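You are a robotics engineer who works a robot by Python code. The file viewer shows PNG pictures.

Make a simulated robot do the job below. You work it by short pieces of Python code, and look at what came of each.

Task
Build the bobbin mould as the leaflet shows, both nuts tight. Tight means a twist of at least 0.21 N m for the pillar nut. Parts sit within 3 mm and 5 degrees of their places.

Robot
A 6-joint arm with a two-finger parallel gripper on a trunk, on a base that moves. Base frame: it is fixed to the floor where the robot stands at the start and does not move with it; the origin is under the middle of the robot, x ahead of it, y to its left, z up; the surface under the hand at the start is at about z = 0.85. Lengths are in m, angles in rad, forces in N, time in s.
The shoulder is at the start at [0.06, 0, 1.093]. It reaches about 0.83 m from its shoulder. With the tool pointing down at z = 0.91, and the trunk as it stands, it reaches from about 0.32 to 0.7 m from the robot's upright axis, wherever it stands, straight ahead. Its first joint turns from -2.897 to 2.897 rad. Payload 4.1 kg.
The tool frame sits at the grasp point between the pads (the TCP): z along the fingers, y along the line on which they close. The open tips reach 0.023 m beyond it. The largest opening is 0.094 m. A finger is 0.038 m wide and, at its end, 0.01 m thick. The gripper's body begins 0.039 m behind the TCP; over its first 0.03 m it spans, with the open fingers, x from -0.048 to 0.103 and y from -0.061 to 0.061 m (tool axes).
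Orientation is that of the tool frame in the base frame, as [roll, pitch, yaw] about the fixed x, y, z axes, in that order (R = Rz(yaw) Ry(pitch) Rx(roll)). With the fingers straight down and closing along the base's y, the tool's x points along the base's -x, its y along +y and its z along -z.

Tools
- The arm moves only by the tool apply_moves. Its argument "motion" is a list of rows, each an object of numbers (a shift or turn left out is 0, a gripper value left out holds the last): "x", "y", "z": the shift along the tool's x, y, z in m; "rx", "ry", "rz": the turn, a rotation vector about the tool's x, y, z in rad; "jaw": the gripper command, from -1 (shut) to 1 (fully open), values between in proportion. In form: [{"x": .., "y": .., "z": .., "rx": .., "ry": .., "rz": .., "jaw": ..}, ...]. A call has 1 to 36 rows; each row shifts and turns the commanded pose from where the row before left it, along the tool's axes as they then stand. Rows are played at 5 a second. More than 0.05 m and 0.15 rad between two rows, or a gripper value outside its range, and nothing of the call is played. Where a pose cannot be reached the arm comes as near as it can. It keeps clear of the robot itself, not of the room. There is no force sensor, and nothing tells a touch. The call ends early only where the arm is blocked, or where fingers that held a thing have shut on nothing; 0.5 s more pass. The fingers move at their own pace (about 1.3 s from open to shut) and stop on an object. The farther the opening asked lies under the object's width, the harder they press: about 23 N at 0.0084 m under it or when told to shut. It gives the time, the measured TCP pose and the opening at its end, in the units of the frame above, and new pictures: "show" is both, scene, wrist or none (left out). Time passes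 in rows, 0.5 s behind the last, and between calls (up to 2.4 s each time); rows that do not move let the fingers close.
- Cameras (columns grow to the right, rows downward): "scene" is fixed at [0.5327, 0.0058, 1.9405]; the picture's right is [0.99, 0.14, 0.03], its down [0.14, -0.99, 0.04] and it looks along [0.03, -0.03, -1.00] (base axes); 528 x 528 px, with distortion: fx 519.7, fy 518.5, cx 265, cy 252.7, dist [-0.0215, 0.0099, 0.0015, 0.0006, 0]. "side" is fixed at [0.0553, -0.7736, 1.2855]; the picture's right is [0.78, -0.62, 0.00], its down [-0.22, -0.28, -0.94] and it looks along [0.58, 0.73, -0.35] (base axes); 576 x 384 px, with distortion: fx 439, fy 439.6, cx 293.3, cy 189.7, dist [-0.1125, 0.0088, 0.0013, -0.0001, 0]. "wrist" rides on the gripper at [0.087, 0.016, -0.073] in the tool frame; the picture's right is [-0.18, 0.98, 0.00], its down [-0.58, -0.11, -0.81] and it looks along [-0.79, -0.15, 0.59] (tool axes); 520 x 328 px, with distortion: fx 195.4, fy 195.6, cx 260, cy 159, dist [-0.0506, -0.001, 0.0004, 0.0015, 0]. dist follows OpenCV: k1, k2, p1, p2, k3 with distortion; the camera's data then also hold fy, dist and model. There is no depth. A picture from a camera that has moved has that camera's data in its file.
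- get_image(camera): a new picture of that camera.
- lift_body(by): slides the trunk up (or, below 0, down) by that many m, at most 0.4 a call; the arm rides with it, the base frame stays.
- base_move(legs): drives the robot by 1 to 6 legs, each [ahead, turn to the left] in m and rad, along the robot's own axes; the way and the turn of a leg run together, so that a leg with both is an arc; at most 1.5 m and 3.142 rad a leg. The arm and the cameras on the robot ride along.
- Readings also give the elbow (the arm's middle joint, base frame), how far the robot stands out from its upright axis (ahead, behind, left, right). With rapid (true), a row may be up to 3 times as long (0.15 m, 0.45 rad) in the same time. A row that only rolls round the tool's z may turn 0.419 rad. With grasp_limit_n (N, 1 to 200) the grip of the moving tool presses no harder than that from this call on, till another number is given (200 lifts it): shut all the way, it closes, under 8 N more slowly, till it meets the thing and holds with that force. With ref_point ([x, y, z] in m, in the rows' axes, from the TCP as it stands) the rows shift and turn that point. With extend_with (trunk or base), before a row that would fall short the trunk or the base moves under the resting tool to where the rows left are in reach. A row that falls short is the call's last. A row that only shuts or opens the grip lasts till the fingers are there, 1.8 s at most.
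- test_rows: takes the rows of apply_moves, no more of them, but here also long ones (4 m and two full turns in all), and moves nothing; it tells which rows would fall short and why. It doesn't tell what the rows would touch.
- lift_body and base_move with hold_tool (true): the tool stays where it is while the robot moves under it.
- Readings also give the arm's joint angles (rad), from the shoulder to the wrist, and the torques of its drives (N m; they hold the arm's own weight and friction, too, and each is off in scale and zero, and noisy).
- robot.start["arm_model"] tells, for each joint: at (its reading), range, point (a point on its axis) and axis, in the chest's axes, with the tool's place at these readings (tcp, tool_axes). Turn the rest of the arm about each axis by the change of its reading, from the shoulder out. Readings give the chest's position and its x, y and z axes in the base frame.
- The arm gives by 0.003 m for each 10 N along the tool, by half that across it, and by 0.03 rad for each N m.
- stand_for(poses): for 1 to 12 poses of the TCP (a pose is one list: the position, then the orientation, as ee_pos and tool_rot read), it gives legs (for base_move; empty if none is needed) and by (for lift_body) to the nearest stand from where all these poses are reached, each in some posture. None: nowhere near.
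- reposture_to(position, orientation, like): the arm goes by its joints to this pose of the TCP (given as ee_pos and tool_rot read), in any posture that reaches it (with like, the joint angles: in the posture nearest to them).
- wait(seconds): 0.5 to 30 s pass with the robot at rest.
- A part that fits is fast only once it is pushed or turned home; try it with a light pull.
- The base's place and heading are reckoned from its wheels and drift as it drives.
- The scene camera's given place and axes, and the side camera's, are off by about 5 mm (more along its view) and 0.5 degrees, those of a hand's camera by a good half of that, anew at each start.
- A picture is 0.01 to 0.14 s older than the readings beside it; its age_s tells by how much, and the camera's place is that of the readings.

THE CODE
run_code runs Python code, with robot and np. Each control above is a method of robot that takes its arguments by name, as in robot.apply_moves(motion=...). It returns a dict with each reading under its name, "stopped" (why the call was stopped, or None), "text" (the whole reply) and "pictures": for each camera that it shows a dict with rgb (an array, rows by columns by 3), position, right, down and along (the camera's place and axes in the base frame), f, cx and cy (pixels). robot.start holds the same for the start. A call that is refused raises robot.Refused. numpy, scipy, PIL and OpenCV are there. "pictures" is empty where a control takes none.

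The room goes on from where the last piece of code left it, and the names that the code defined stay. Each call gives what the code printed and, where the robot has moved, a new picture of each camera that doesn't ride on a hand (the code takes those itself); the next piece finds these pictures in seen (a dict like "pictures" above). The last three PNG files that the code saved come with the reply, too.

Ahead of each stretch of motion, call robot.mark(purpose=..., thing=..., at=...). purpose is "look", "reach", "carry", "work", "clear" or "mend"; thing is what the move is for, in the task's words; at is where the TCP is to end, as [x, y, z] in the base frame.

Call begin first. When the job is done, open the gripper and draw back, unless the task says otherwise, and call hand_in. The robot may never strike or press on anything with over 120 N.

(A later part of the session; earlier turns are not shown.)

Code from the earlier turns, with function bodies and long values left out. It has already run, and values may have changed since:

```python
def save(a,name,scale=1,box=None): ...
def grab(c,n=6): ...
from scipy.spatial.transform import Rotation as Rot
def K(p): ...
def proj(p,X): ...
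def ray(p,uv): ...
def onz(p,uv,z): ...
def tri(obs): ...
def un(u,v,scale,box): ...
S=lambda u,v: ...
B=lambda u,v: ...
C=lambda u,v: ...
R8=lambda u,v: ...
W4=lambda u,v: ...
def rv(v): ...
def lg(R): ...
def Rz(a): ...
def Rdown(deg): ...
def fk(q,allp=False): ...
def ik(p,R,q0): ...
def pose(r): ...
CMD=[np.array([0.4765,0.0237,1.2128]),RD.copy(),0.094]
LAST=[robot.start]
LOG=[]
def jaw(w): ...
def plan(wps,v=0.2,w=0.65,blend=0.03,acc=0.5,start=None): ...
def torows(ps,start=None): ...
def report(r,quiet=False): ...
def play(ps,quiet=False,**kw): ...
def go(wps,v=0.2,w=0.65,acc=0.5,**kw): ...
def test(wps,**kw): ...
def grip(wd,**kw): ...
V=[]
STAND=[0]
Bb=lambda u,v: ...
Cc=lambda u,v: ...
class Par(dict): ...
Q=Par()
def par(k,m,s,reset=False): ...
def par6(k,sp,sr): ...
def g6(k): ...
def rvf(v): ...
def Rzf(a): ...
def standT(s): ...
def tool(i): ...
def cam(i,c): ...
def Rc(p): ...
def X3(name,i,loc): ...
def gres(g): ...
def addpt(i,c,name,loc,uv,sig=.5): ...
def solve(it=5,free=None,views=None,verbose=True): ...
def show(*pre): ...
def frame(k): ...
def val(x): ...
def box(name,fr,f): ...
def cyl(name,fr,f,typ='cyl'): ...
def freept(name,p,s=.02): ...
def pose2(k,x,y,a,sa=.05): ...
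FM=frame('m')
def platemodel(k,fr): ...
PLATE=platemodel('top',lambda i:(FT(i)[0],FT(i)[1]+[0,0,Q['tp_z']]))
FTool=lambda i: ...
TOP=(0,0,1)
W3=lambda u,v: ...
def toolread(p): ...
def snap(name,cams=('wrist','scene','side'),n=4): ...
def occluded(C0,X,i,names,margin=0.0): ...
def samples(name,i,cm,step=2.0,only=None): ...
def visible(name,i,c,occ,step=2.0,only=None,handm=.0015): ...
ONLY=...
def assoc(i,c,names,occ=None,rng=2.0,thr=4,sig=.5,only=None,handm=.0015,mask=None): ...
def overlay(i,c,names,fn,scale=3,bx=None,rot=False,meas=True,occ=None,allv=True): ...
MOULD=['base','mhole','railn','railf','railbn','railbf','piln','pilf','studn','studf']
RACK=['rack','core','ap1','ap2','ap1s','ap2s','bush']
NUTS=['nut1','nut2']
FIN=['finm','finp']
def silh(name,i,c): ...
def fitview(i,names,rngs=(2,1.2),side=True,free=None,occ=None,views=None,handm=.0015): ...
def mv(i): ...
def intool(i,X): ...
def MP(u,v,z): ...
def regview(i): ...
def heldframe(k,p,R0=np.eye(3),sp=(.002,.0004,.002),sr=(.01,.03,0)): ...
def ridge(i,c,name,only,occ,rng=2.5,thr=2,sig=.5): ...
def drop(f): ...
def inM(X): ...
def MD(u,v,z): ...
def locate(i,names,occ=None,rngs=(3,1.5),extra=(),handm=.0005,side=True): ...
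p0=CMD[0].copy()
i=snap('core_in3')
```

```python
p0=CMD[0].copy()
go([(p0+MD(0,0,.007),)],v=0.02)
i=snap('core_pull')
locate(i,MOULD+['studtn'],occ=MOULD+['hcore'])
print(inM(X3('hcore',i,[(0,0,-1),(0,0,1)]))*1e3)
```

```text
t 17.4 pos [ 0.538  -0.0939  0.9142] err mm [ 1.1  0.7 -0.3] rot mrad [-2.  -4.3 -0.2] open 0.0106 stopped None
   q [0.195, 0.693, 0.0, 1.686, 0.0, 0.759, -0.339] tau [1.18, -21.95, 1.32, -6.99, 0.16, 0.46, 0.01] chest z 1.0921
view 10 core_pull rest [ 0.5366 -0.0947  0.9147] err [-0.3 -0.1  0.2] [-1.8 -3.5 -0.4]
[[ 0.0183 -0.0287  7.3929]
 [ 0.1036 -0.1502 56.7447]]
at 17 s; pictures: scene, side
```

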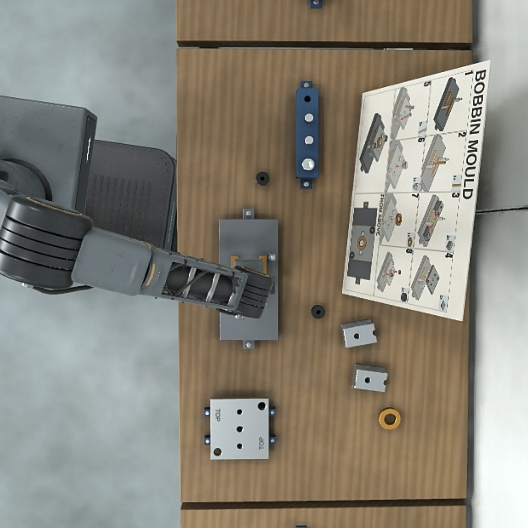

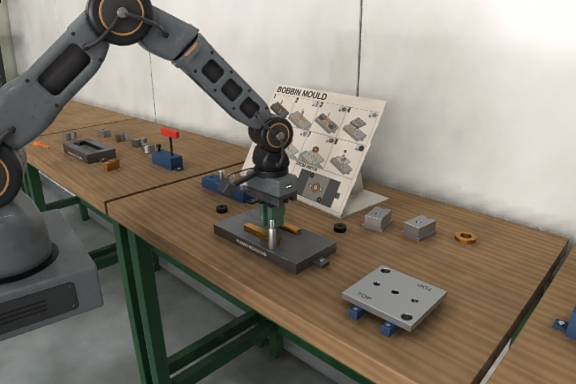

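```python
p0=CMD[0].copy()
go([(p0+MD(0,0,-.013),)],v=0.02)
i=snap('core_press')
locate(i,MOULD+['studtn'],occ=MOULD+['hcore'])
print(inM(X3('hcore',i,[(0,0,-1),(0,0,1)]))*1e3)
overlay(i,'wrist',MOULD+FIN+['hcore','hcoret','studtn','studtf'],'a.png',5,(100,20,400,200),meas=False)
```

```text
t 18.8 pos [ 0.5387 -0.0936  0.9111] err mm [1.8 1.  9.6] rot mrad [-0.9 -5.2  0.8] open 0.0105 stopped None
   q [0.195, 0.705, 0.0, 1.679, 0.0, 0.75, -0.34] tau [1.18, -10.68, 1.25, -1.06, 0.14, -0.12, 0.0] chest z 1.0925
view 11 core_press rest [ 0.5374 -0.0937  0.9107] err [0.5 0.9 9.2] [-0.3 -7.3  0.1]
[[ 0.9754  0.0228  3.7146]
 [ 0.7478 -0.0506 53.066 ]]
at 19 s; pictures: scene, side, a.png
```

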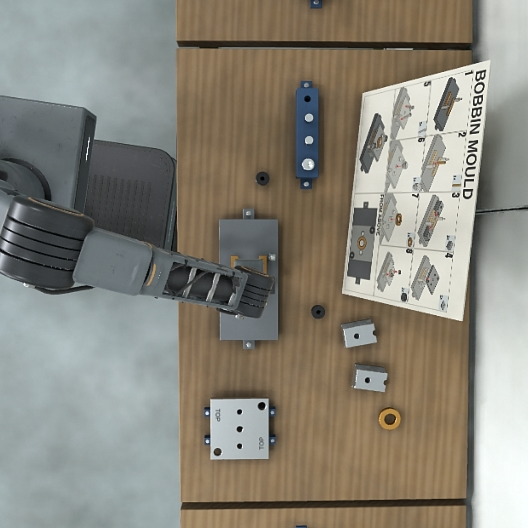

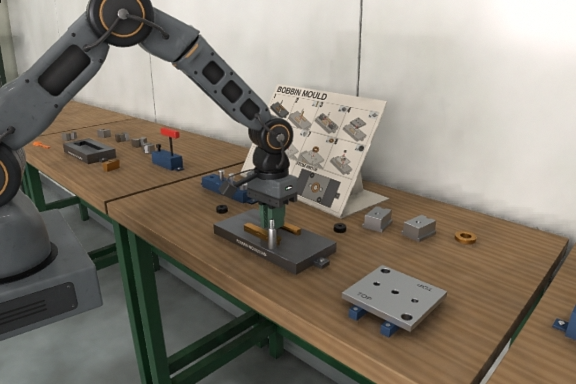

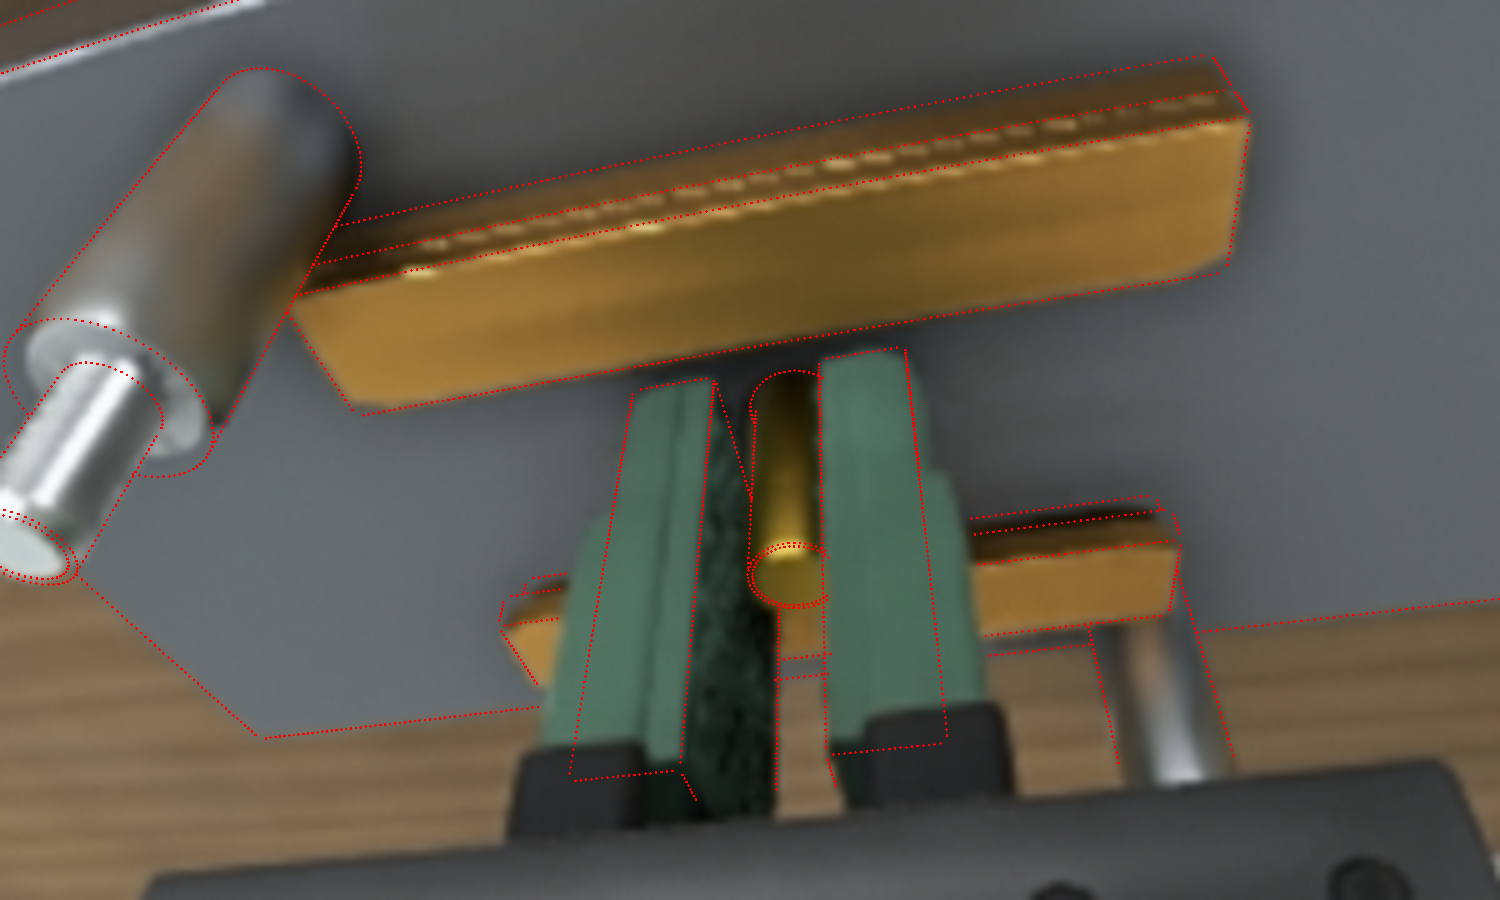

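```python
p0=CMD[0].copy()
tgt=MP(0.03,-0.03,0.17)
robot.mark(purpose='clear',thing='core pin',at=tgt.tolist())
ps=[(p0+MD(0,0,.004),CMD[1],0.0),(p0+MD(0,0,.008),CMD[1],0.0),(p0+MD(0,0,.008),CMD[1],0.03)]
ps+=plan([(p0+MD(0,0,.065),None,0.05,0.1),(tgt,None,0.07)],start=list(ps[-1]))
play(ps)
i=snap('after_core')
par('mc_h',.0545,.002)
cyl('mcore',FM,lambda i:(0,0,Q['m_h'],Q['mc_h'],Q['core_r']));ONLY['mcore']=['sil'];cyl('mcoret',FM,lambda i:(0,0,Q['mc_h'],Q['mc_h'],Q['core_tr']),'circ')
MOULD2=[x for x in MOULD if x!='mhole']+['mcore','mcoret']
for k,m in dict(sl_l=.032,sl_w=.02,sl_h=.032,sl_fw=.026,sl_fh=.008,sl_hx=-.008,sl_hr=.005).items(): par(k,m,.003)
def slidemodel(k,fr):
    box(k,fr,lambda i:((-Q['sl_l'],-Q['sl_w'],0),(Q['sl_l'],Q['sl_w'],Q['sl_h'])))
    box(k+'f',fr,lambda i:((-Q['sl_l'],-Q['sl_fw'],0),(Q['sl_l'],Q['sl_fw'],Q['sl_fh'])))
    cyl(k+'o',fr,lambda i:(Q['sl_hx'],0,Q['sl_h'],Q['sl_h'],Q['sl_hr']),'circ')
    ONLY[k+'f']=['0--','0+-','0-+','0++']
    return [k,k+'f',k+'o']
pose2('sa',Q['s1h_0']+.008,Q['s1h_1']+.003,19.5,.1);pose2('sb',Q['s2h_0']+.008,Q['s2h_1'],1,.1)
SA=slidemodel('sa',frame('sa'));SB=slidemodel('sb',frame('sb'))
for n,l,a,b in [('sa',(-1,1,1),(765,644),(280,147)),('sa',(-1,-1,1),(783,740),(394,168)),('sa',(1,-1,1),(935,710),(466,102)),('sa',(1,1,1),(918,615),(360,82)),('sb',(-1,1,1),(833,847),(553,196)),('sb',(-1,-1,1),(822,941),(657,231)),('sb',(1,-1,1),(975,961),(776,178)),('sb',(1,1,1),(988,866),(673,141))]:
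    addpt(0,'scene',n,l,S(*a));addpt(0,'side',n,l,C(*b))
pose2('ring',Q['ringc_0'],Q['ringc_1'],0,0);par('ring_r',.023,.002);par('ring_h',.008,.003);par('ring_ri',.012,.002)
cyl('ring',frame('ring'),lambda i:(0,0,0,Q['ring_h'],Q['ring_r']));cyl('ringi',frame('ring'),lambda i:(0,0,Q['ring_h'],Q['ring_h'],Q['ring_ri']),'circ');RING=['ring','ringi']
solve(3)
for rng in(1.5,1):
    for c in('scene','side'): assoc(2,c,SA+SB+RING,rng=rng)
    solve(2)
fitview(i,MOULD2+['nut1']+SA+SB+RING+PLATE,rngs=(2,1.2))
show('sl_','sa','sb','ring','mc','m_','tz','wrist')
overlay(i,'wrist',MOULD2+['nut1']+SA+SB+RING+PLATE,'a.png',4,(0,0,400,200),meas=False)
overlay(2,'side',SA+SB+RING,'b.png',11,(355,200,485,250),meas=False)
```

```text
t 22.0 pos [ 0.5717 -0.1188  1.0189] err mm [ 1.   1.  -0.4] rot mrad [-1.3 -2.2 -2.2] open 0.0704 stopped None
   q [0.229, 0.621, 0.0, 1.452, 0.0, 1.066, -0.372] tau [0.73, -22.57, 1.05, -9.19, 0.11, -0.08, 0.07] chest z 1.0924
view 12 after_core rest [ 0.57   -0.1187  1.0187] err [-0.8  1.1 -0.6] [-1.8 -3.   0.4]
n 11573 median abs res 0.182
n 12183 median abs res 0.18
n 12168 median abs res 0.178
sl_l=32.1(0.2), sl_w=20.0(0.1), sl_h=30.7(0.2), sl_fw=25.7(0.1), sl_fh=8.0(0.3), sl_hx=-7.2(0.3), sl_hr=5.3(0.2)
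sa_x=779.2(0.5), sa_y=-175.8(0.5), sa_a=321.0(4.5)
sb_x=815.7(0.6), sb_y=-265.8(0.6), sb_a=6.9(5.8)
ringc_0=874.4(1.3), ringc_1=-347.5(1.0), ringc_2=859.2(1.4), ring_x=874.3(0.7), ring_y=-347.9(0.7), ring_a=0.0(0.0), ring_r=22.9(0.2), ring_h=8.7(0.3), ring_ri=12.0(0.2)
mc_h=55.1(0.6)
m_x=536.4(0.3), m_y=-94.3(0.3), m_a=145.1(1.0), m_hu=59.9(0.1), m_hv=125.1(0.2), m_h=22.9(0.2), m_ri=20.2(0.0), m_ro=36.2(0.1), m_rv=50.1(0.1), m_rh=37.0(0.2), m_rl=31.0(4.0), m_pu=46.0(0.1), m_pv=47.9(0.1), m_pr=7.9(0.0), m_ph=68.0(3.9), m_sr=3.8(0.0), m_sh=84.6(0.2), m_hr=6.3(0.1), m_str=3.1(0.0)
tz=849.7(0.5)
wrist0=-3.0(0.2), wrist1=0.1(0.1), wrist2=-0.0(0.3), wrist3=0.3(0.8), wrist4=-0.9(0.6), wrist5=-0.3(0.5)
at 22 s; pictures: scene, side, a.png, b.png
```

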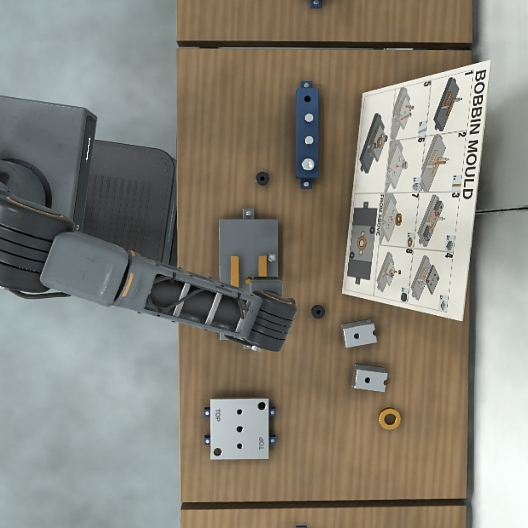

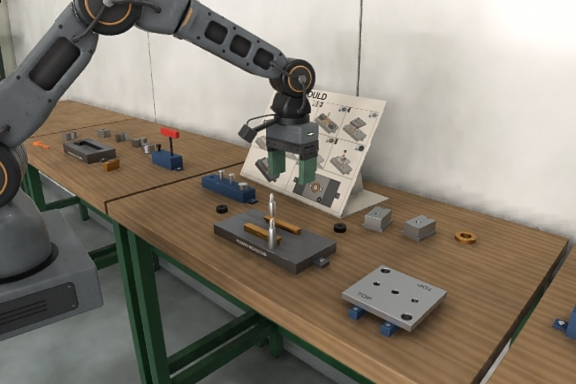

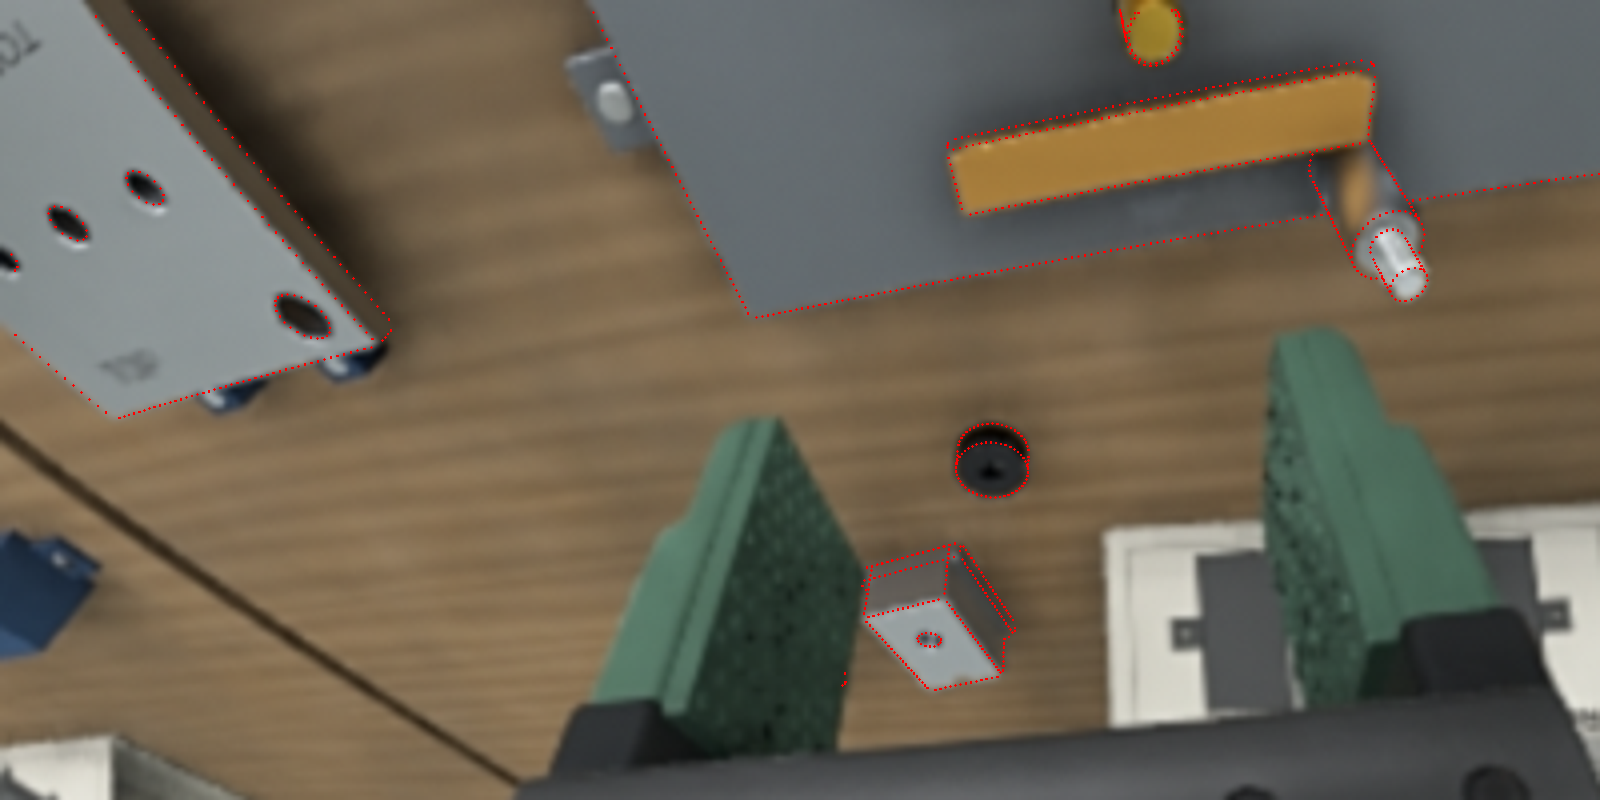

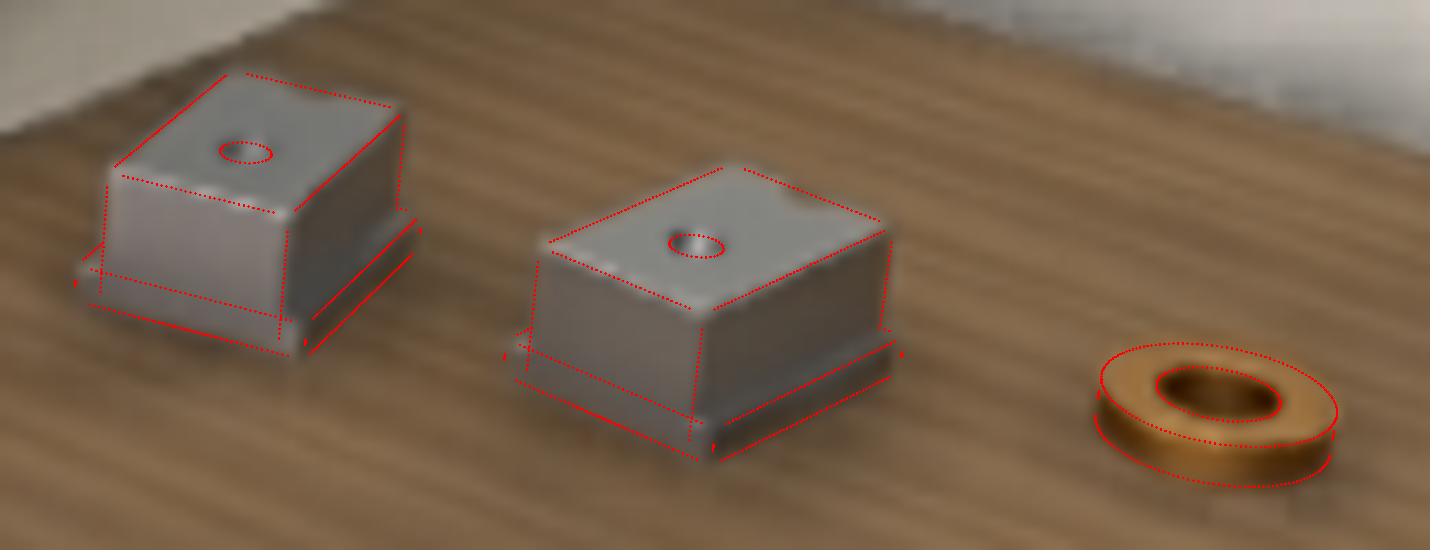

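```python
cs,cd=cam(0,'scene'),cam(0,'side')
for k,a,b in [('BR',(342,293.5),(340.5,217.5)),('TR',(462.5,320.5),(386.5,101)),('TL',(490,60),(277,84)),('BL',(362,92.5),(240,174))]:
    X,e=tri([(cs,np.array(a)),(cd,np.array(b))]);print(k,inM(X),e)
print('foot',inM(onz(cd,(389,197.5),.85)))
for uv in [(176.5,60),(178,280),(181,490)]: print('edge',inM(onz(cs,uv,0.85)))
for n in ['sa','sb','ring','nut1','nut2','ap1','ap2','bush','top']: print(n,inM(X3(n,0,TOP)))
print('robot',inM([0,0,0]),LAST[0]['robot x, y, heading'])
MA=np.degrees(Q['m_a'])
def ikat(stand,p,R,q0=(0,.6,0,1.5,0,1,0),cz=1.0927):
    c=MP(stand[0],stand[1],0);c[2]=cz;Rb=Rz(Q['m_a']+np.radians(stand[2]))
    pl=Rb.T@(p-c);Rl=Rb.T@R;w=pl-.177*Rl[:,2];q0=np.array(q0,float);q0[0]=-np.arctan2(w[1],w[0]-.06)
    return ik(pl,Rl,q0)
def Rh(tilt,side):  # horizontal hand along +u, tilted down; camera on side (+1 left, -1 right)
    z=MD(np.cos(tilt),0,-np.sin(tilt));x=MD(0,side,0);return np.c_[x,np.cross(z,x),z]
st=(-.372,-.13,0)
for n,p,R in [('sb',X3('sb',0,TOP)[0]+[0,0,.05],Rdown(0)),('ring',X3('ring',0,TOP)[0]+[0,0,.015],Rdown(0)),('ringup',X3('ring',0,TOP)[0]+[0,0,.06],Rdown(0)),('ap1',X3('ap1',0,TOP)[0]+[0,0,.07],Rdown(MA)),('piln',MP(-.046,-.048,.09),Rdown(MA)),('pilnup',MP(-.046,-.048,.16),Rdown(MA)),('slR',MP(0,-.09,.063),Rdown(MA+90)),('slRup',MP(0,-.09,.16),Rdown(MA+90))]:
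    print(n,*ikat(st,p,R))
for st in[(-.55,-.13,0),(-.6,-.13,0)]:
  for side in(1,-1):
    for n,p,R,q0 in [('pick',MP(-.07,-.311,.06),Rh(.08,side),(0,.9,0,2.2,-.7,-1.5,-side*1.5)),('place',MP(-.05,0,.06),Rh(0,side),(0,.9,0,2.2,.5,-1.5,-side*1.5))]:
        print(st,side,n,*ikat(st,p,R,q0))
```

```text
BR [[ 0.1967 -0.0326  0.0023]] [array([0., 0.]), array([-0.,  0.])]
TR [[ 0.3467 -0.0456  0.2643]] [array([-0.2, -0.2]), array([ 0.2, -0.1])]
TL [[0.3875 0.3711 0.2633]] [array([0.1, 0.1]), array([-0.1,  0. ])]
BL [[0.238  0.3868 0.0037]] [array([0.4, 0.4]), array([-0.4,  0. ])]
foot [[ 0.3932 -0.0463  0.0003]]
edge [[-0.1472  0.454   0.0003]]
edge [[-0.1474 -0.0028  0.0003]]
edge [[-0.1457 -0.4529  0.0003]]
sa [[ 0.2284 -0.1158  0.0307]]
sb [[ 0.2515 -0.2102  0.0307]]
ring [[ 0.2976 -0.2998  0.0087]]
nut1 [[ 0.1446 -0.0697  0.011 ]]
nut2 [[0.0291 0.2091 0.011 ]]
ap1 [[0.1201 0.3238 0.0581]]
ap2 [[0.1199 0.2798 0.0581]]
bush [[0.1199 0.234  0.042 ]]
top [[-0.0203 -0.3103  0.0265]]
robot [[-0.5172  0.1708 -0.8497]] [0.0003, -0.0014, -0.002]
sb [ 0.1412  0.8964  0.      1.2468 -0.0002  0.9984  0.0039] True
ring [ 0.2716  1.2722  0.      0.7039 -0.0002  1.1653 -0.1266] True
ringup [ 0.2716  1.1919  0.      0.7218 -0.0002  1.2278 -0.1266] True
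ap1 [-0.81    1.0782  0.      0.759  -0.0001  1.3044  0.8098] True
piln [-0.2992  0.1597  0.      2.483  -0.0002  0.4989  0.2992] True
pilnup [-0.2993 -0.0505  0.      2.4337 -0.0002  0.7583  0.2992] True
slR [-0.1277  0.327   0.      2.3616 -0.0003  0.453  -1.443 ] True
slRup [-0.1278  0.055   0.      2.3132 -0.0002  0.7733 -1.4431] True
(-0.55, -0.13, 0) 1 pick [ 0.639   0.8919  0.      2.2453 -0.6393 -1.4873  1.5732] True
(-0.55, -0.13, 0) 1 place [-0.4591  0.9389  0.      2.2503  0.4595 -1.6135  1.5917] True
(-0.55, -0.13, 0) -1 pick [ 0.639   0.8919  0.      2.2453 -0.6392 -1.4874 -1.5684] True
(-0.55, -0.13, 0) -1 place [-0.4592  0.9389  0.      2.2503  0.4595 -1.6135 -1.5499] True
(-0.6, -0.13, 0) 1 pick [ 0.5524  0.9156  0.      2.1092 -0.5606 -1.3917  1.6327] True
(-0.6, -0.13, 0) 1 place [-0.3937  0.9581  0.      2.1043  0.3947 -1.4977  1.5402] True
(-0.6, -0.13, 0) -1 pick [ 0.5524  0.9156  0.      2.1092 -0.5605 -1.3917 -1.5089] True
(-0.6, -0.13, 0) -1 place [-0.3938  0.9581  0.      2.1043  0.3948 -1.4977 -1.6014] True
at 22 s; pictures: none, as the robot has not moved
```

```python
def standnow():
    x,y,h=LAST[0]['robot x, y, heading'];Rs,ts=standT(STAND[0]);return np.r_[inM(Rs@[x,y,0]+ts)[0,:2],np.degrees(h+lg(Rs)[2]-Q['m_a'])]
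u0,v0,ph=standnow();ph=np.radians(ph);r1=.03
r2=(-.37-u0)-r1*(1+np.sin(ph));L=(v0+.122)-r1*np.cos(ph)-r2
a1=-np.pi/2-ph
legs=[[r1*abs(a1),a1],[L,0],[r2*np.pi/2,np.pi/2]];legs=[[float(a),float(b)] for a,b in legs];print(legs,r2)
robot.mark(purpose='reach',thing='first slide',at=(X3('sa',0,TOP)[0]+[0,0,.01]).tolist())
r=robot.base_move(legs=legs,hold_tool=True);report(r);print(r['text']);print(standnow())
```

```text
[[0.042710132074070234, -1.4236710691356744], [0.1402584261048333, 0.0], [0.19081731865100543, 1.5707963267948966]] 0.12147807796339531
t 49.6 pos [ 0.5703 -0.1227  1.0182] err mm [-0.4 -2.9 -1.1] rot mrad [ 4.3  2.6 -4.2] open 0.0704 stopped None
   q [-0.251, 0.14, 0.0, 2.178, 0.005, 0.826, 0.257] tau [0.63, -13.77, 1.19, -8.08, 0.15, -0.02, 0.02] chest z 1.0937
t: 49.6
ee_pos: [0.5703, -0.1227, 1.0182]
tool_rot: [3.137, -0.002, -3.001]
opening: 0.0704
joint angles: [-0.251, 0.14, 0.0, 2.178, 0.005, 0.826, 0.257]
joint torques: [0.63, -13.77, 1.19, -8.08, 0.15, -0.02, 0.02]
elbow: [0.3172, -0.2295, 1.3958]
trunk travel left (down, up): [-0.523, 0.067]
robot x, y, heading: [0.1899, -0.2684, 0.148]
stands out: [0.451, 0.26, 0.268, 0.268]
chest position: [0.1878, -0.2697, 1.0937]
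chest axes: [[0.9889, 0.1484, 0.0001], [-0.1484, 0.9889, 0.0], [-0.0001, 0.0, 1.0]]
[-0.3681 -0.1222  0.1647]
at 50 s; pictures: scene, side
```

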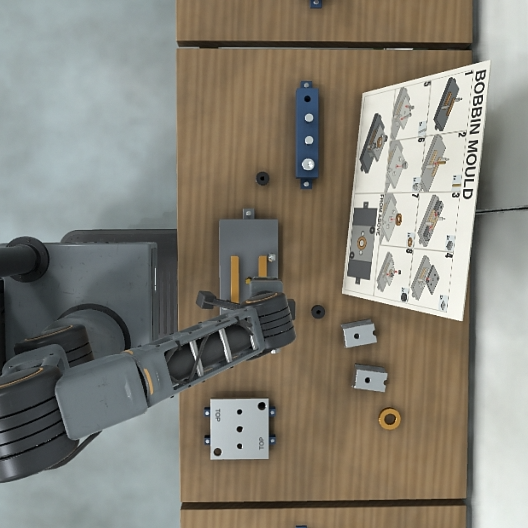

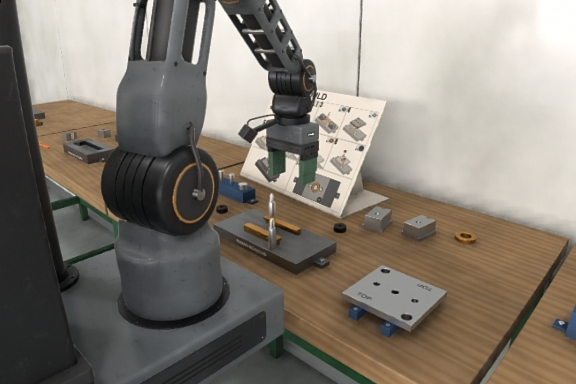

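```python
def newstand():
    s=STAND[0];STAND[0]=s+1
    for k,sg in(('x',.02),('y',.02),('a',.03)): par(f'st{s+1}_{k}',Q[f'st{s}_{k}'] if s else 0.,sg)
newstand()
def world(p,R):
    Rs,ts=standT(STAND[0]);return Rs@p+ts,Rs@R
def report(r,quiet=False):
    LAST[0]=r;p,R=world(*pose(r));Rm=FM(0)[0]
    LOG.append(dict(cmd=(CMD[0].copy(),CMD[1].copy(),CMD[2]),r={k:v for k,v in r.items() if k!='pictures'}))
    if not quiet or r['stopped']:
        print('t',r['t'],'uvz',(inM(p)[0]*1e3).round(1),'err mm',((p-CMD[0])@Rm*1e3).round(1),'rot mrad',(lg(R@CMD[1].T)@Rm*1e3).round(1),'open',r['opening'],'stopped',r['stopped'])
        print('   q',r['joint angles'],'tau',r['joint torques'],'chest z',r['chest position'][2])
    if r['stopped']: print(r['text'])
def snap(name,cams=('wrist','scene','side'),n=4):
    d={c:grab(c,n if c=='wrist' else 2) for c in cams};d.update(name=name,pose=toolread(d['wrist']),pose_mv=pose(LAST[0]),cmd=(CMD[0].copy(),CMD[1].copy()),open=LAST[0]['opening'],r={k:v for k,v in LAST[0].items() if k!='pictures'},stand=STAND[0])
    V.append(d);regview(len(V)-1);return len(V)-1
def state(i):
    p,R=tool(i);c=V[i]['cmd'];Rm=FM(0)[0]
    print('view',i,V[i]['name'],'tool uvz',(inM(p)[0]*1e3).round(1),'minus cmd',((p-c[0])@Rm*1e3).round(1),(lg(R@c[1].T)@Rm*1e3).round(1),'corr',(g6(f'v{i}_')*1e3).round(1))
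def mark(purpose,thing,p):
    Rs,ts=standT(STAND[0]);robot.mark(purpose=purpose,thing=thing,at=[round(float(x),4) for x in Rs.T@(np.array(p)-ts)])
i=snap('stand1')
ALL=MOULD2+['nut1']+SA+SB+RING+PLATE
overlay(i,'wrist',ALL,'a.png',4,(0,0,400,200),meas=False)
```

```text
at 50 s; pictures: a.png
```

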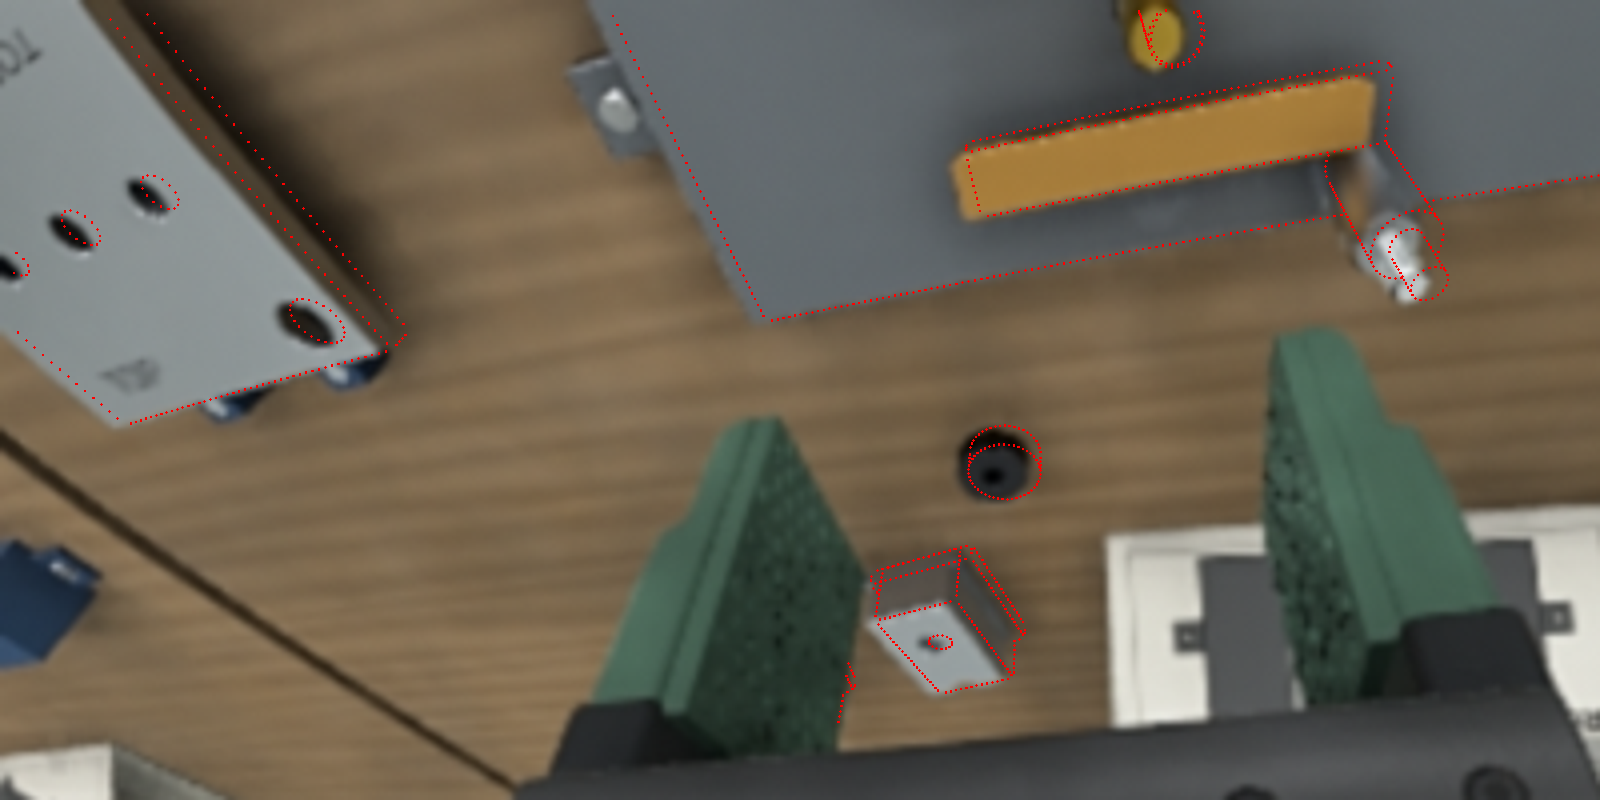

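```python
Q['st1_y']=.004
locate(i,ALL,rngs=(3,2,1.2),extra=('st1',));show('st1');state(i)
CMD[0],CMD[1]=tool(i);CMD[1]=Rot.from_matrix(CMD[1]).as_matrix()
GX=0.004 # grip a little ahead of the slide's middle
def slidegrasp(k):
    R,t=frame(k)(0);return t+R@[GX,0,.0405],Rdown(np.degrees(Q[k+'_a']))
p,R=slidegrasp('sa')
mark('reach','first slide',p)
go([(p+[-.02,0,.075],R,0.07),(p+[0,0,.04],R,0.066,0.12)])
i=snap('sa_pre')
locate(i,['nut1']+SA+SB+RING,rngs=(3,2,1.2));state(i)
overlay(i,'wrist',['nut1']+SA+SB+RING+FIN,'a.png',4,(20,0,420,220),meas=False)
```

```text
st1_x=-0.2(1.0), st1_y=4.1(1.0), st1_a=0.5(2.5)
view 13 stand1 tool uvz [ 29.3 -29.7 168.2] minus cmd [-1.   0.5 -1.4] [ 3.4  4.1 -3.6] corr [-0.   0.  -0.7  0.8  2.   0. ]
t 52.1 uvz [ 232.8 -114.7   80.6] err mm [0.5 0.4 0.1] rot mrad [ 2.9 -1.5 -3.9] open 0.0652 stopped None
   q [-0.005, 0.812, 0.0, 1.403, 0.003, 0.925, -0.166] tau [0.62, -24.58, 1.23, -8.88, 0.15, -0.07, 0.08] chest z 1.0937
view 14 sa_pre tool uvz [ 232.7 -114.8   81.3] minus cmd [0.3 0.3 0.8] [ 2.8 -0.6 -3.6] corr [ 0.5 -0.7 -0.7  1.   1.6  0.4]
at 52 s; pictures: scene, side, a.png
```

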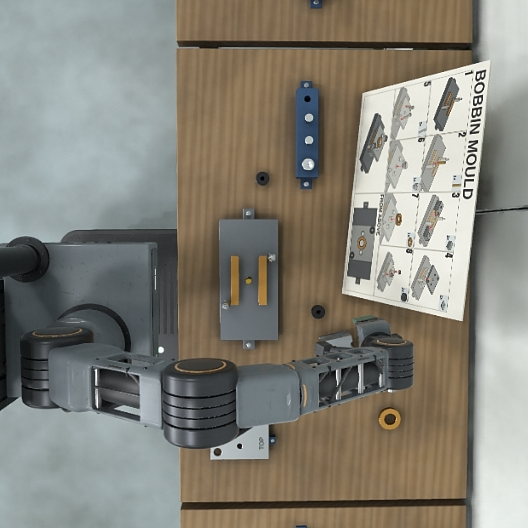

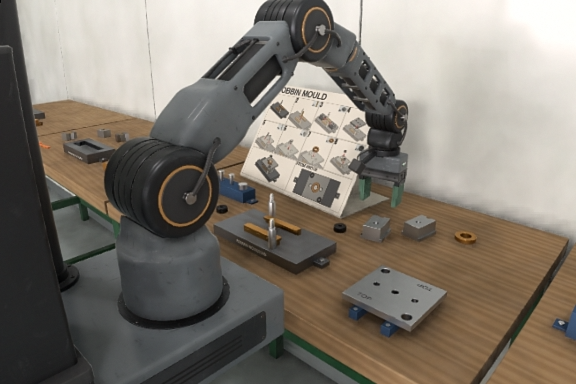

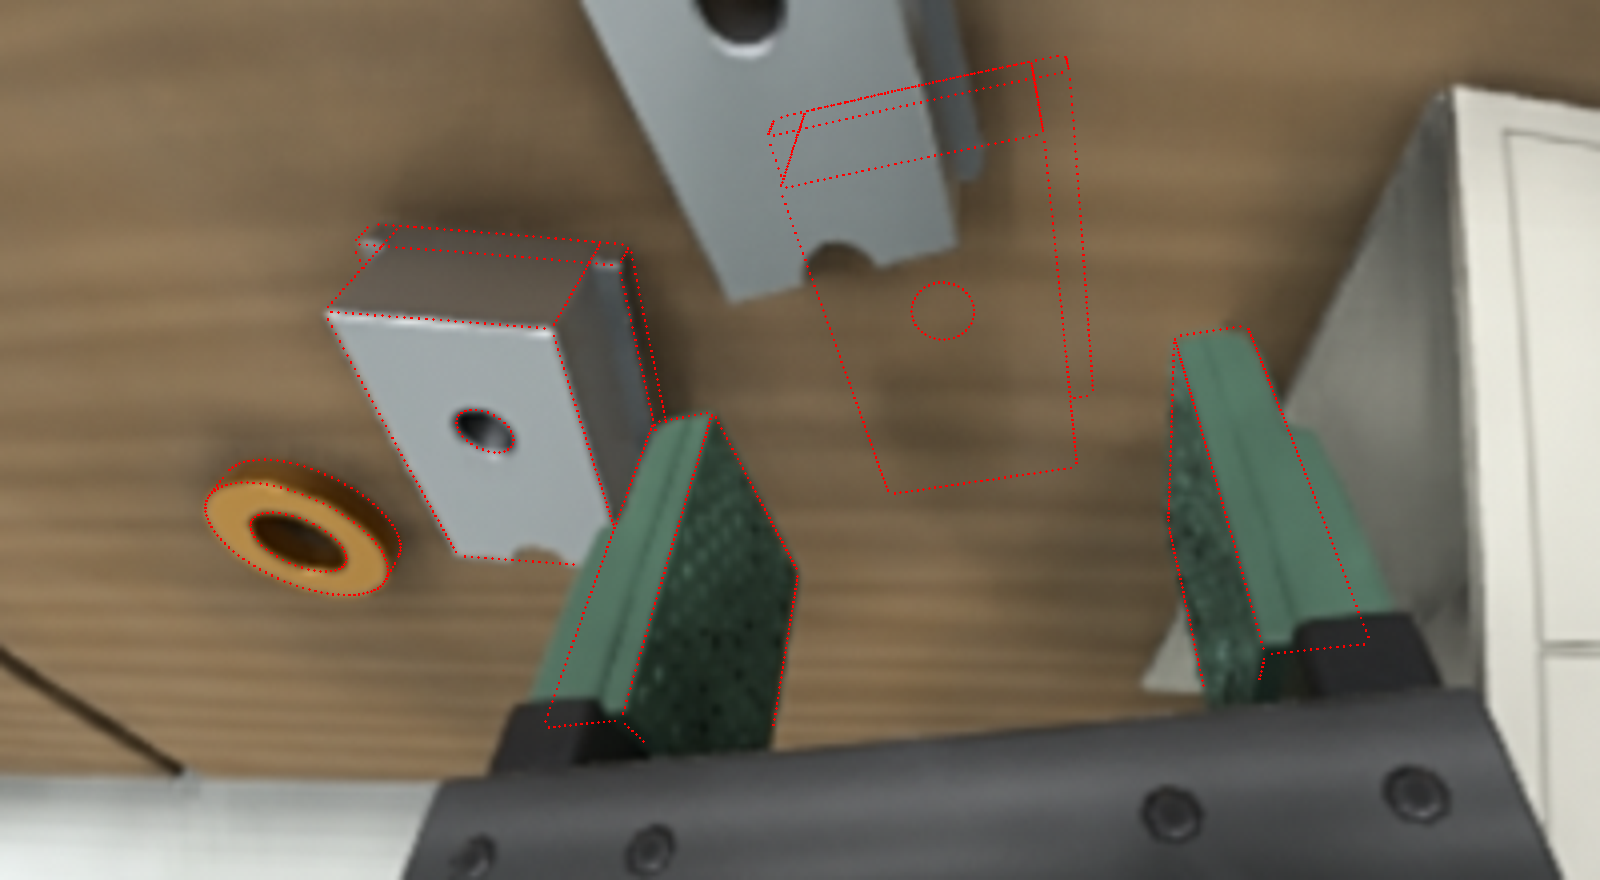

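```python
drop(lambda k:k[0]==i and k[2] in SA)
save(V[i]['scene']['rgb'],'a.png',6,(280,290,440,450))
save(V[i]['side']['rgb'],'b.png',9,(325,190,485,260))
cw=cam(i,'wrist');Wz=lambda u,v:un(u,v,4,(20,0))
a=onz(cw,Wz(731,304),Q['tz']+Q['sl_h']);b=onz(cw,Wz(958,245),Q['tz']+Q['sl_h']);print(a,b,np.linalg.norm(a-b))
ang=np.arctan2(*(b-a)[1::-1])-np.pi/2;c=(a+b)/2-.032*np.array([np.cos(ang),np.sin(ang),0]);print(c,np.degrees(ang))
pose2('sc_',c[0],c[1],np.degrees(ang),.1);SA2=slidemodel('sc_',frame('sc_'))
for rng in (2,1.2):
    assoc(i,'side',SA2,rng=rng);locate(i,SA2+SB+RING,rngs=(rng,),extra=('sc__',))
show('sc__','sa');state(i)
overlay(i,'scene',MOULD2+RACK+NUTS+PLATE+SA2+SB+RING,'c.png',3,(170,50,480,500),meas=False)
```

```text
[ 0.7752 -0.214   0.8804] [ 0.7604 -0.177   0.8804] 0.03984988273167028
[ 0.7381 -0.2074  0.8804] 21.830377921885155
sc__x=737.9(0.1), sc__y=-206.9(0.1), sc__a=359.3(3.5)
sa_x=779.2(0.5), sa_y=-175.8(0.5), sa_a=321.0(4.5)
view 14 sa_pre tool uvz [ 232.5 -114.8   81.8] minus cmd [0.2 0.3 1.3] [ 4.9  0.2 -3. ] corr [ 0.4 -0.8 -0.2  3.   2.8  1. ]
at 52 s; pictures: a.png, b.png, c.png
```

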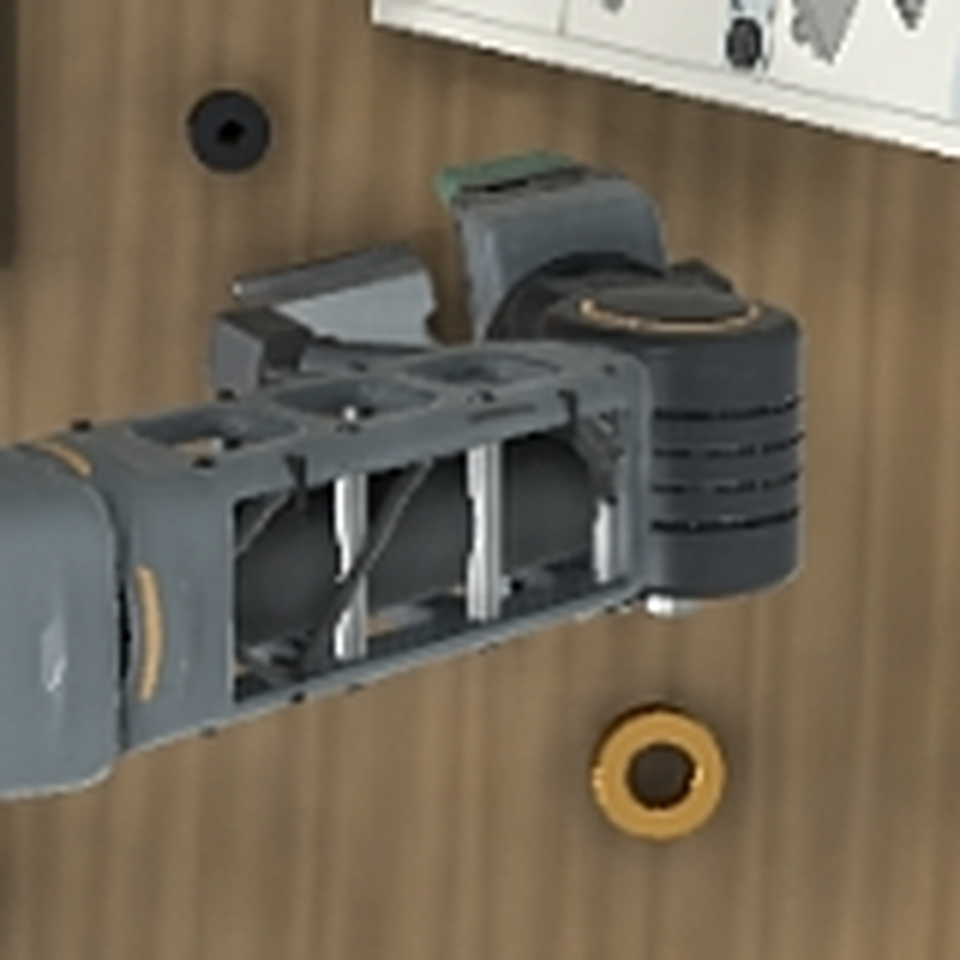

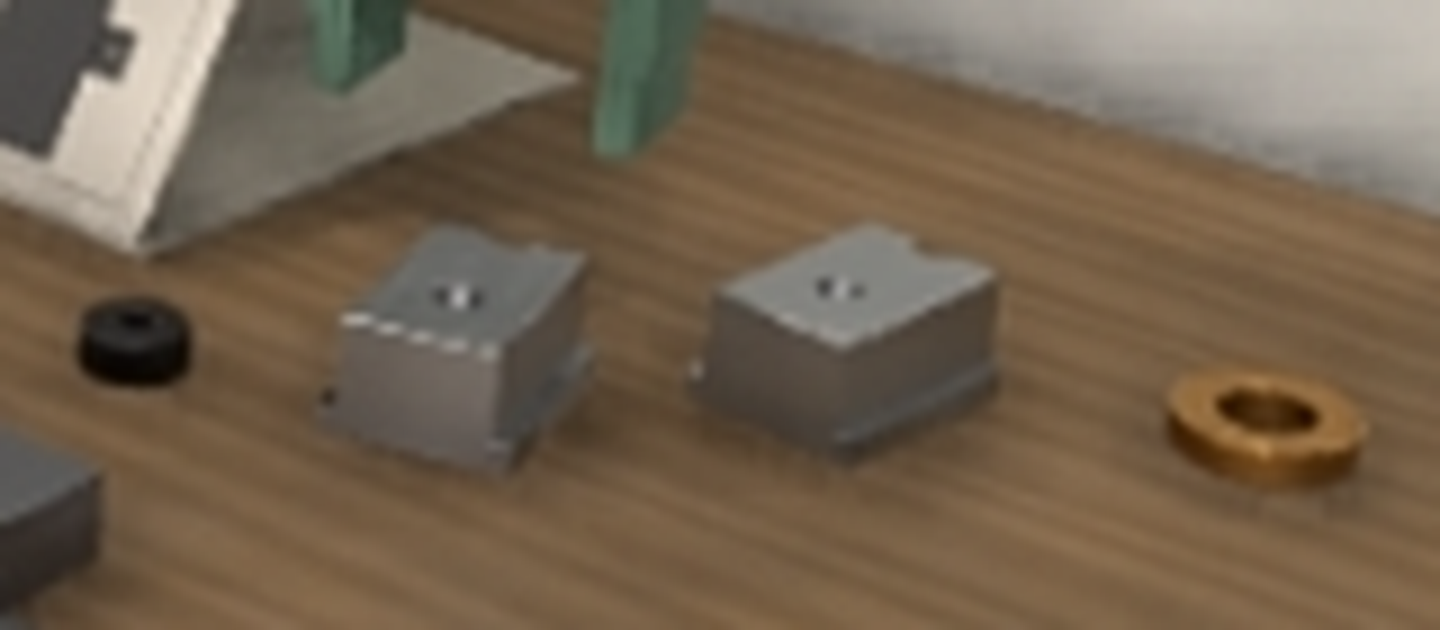

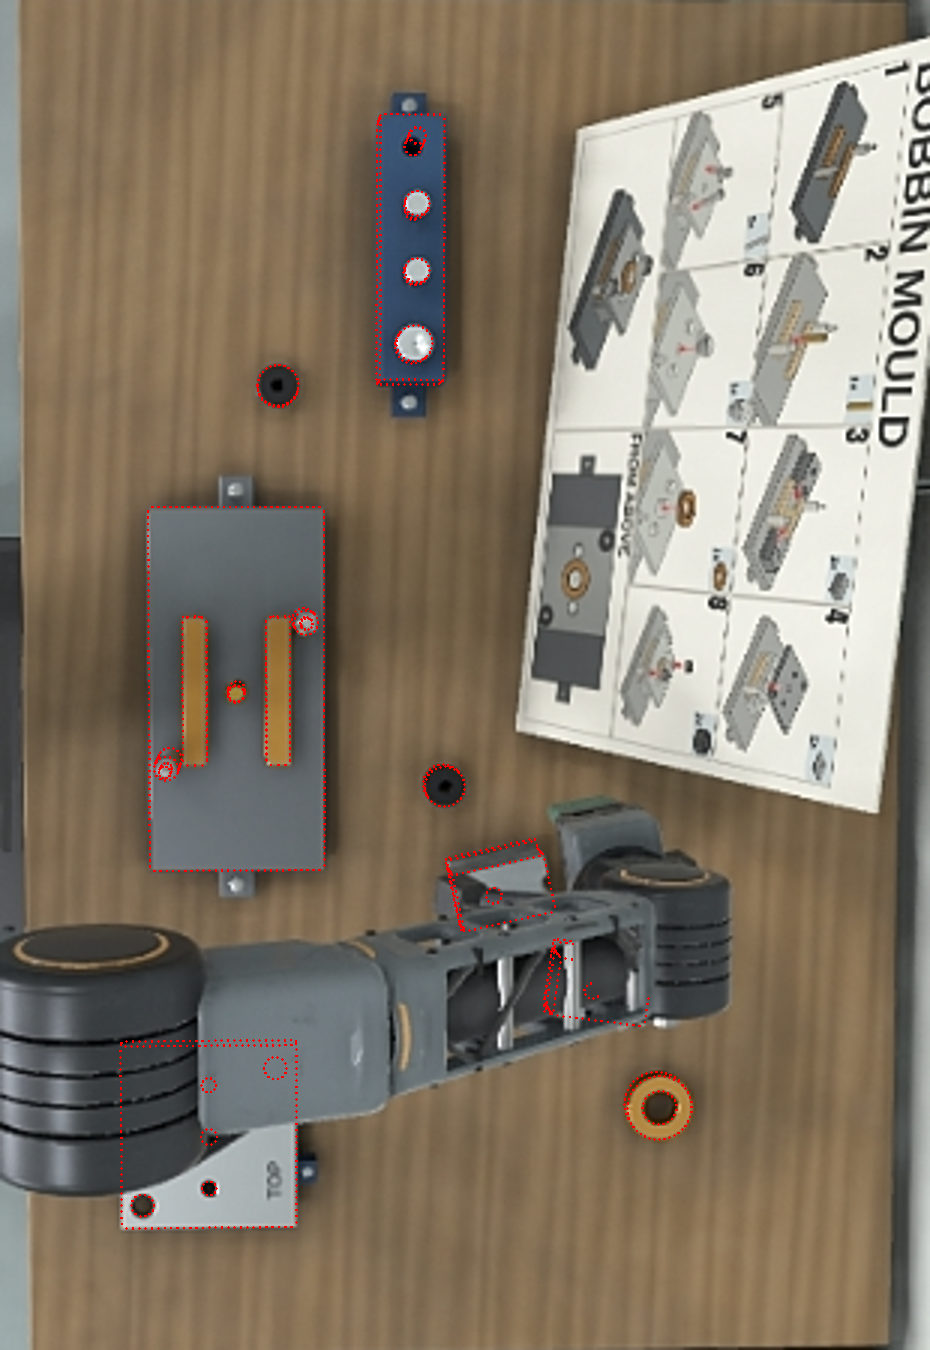

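```python
p,R=slidegrasp('sc_')
mark('reach','first slide',p)
go([(p+[0,0,.034],R,0.062),(p+[0,0,.024],R,0.06)],v=0.1)
i=snap('sa_pre2')
locate(i,SA2+SB+RING,rngs=(3,2,1.2));state(i)
solve(2);show('sc__','sl_','sb','ring_','st1')
overlay(i,'wrist',['nut1']+SA2+SB+RING+FIN,'a.png',4,(20,0,420,220),meas=False)
```

```text
t 53.7 uvz [ 186.6 -138.1   63.8] err mm [-0.4  1.7 -0.7] rot mrad [ 1.4 -3.8  1.8] open 0.0613 stopped None
   q [0.047, 0.721, 0.0, 1.637, 0.005, 0.78, -0.262] tau [0.62, -21.77, 1.37, -8.86, 0.08, 0.01, 0.09] chest z 1.0937
view 15 sa_pre2 tool uvz [ 186.6 -140.4   64.9] minus cmd [-0.4 -0.6  0.4] [ 5.1 -3.1  3.6] corr [ 1.  -1.7  1.   0.9  1.2  1.5]
n 15175 median abs res 0.183
sc__x=737.9(0.5), sc__y=-206.8(0.5), sc__a=361.9(2.6)
sl_l=32.0(0.1), sl_w=20.0(0.1), sl_h=30.7(0.1), sl_fw=25.3(0.1), sl_fh=7.7(0.2), sl_hx=-7.3(0.1), sl_hr=5.4(0.1)
sb_x=815.6(0.6), sb_y=-265.8(0.5), sb_a=0.8(3.5)
ring_x=873.9(0.7), ring_y=-347.7(0.7), ring_a=0.0(0.0), ring_r=22.8(0.1), ring_h=8.8(0.2), ring_ri=11.7(0.1)
st1_x=0.2(0.7), st1_y=3.2(0.8), st1_a=1.2(1.8)
at 54 s; pictures: scene, side, a.png
```

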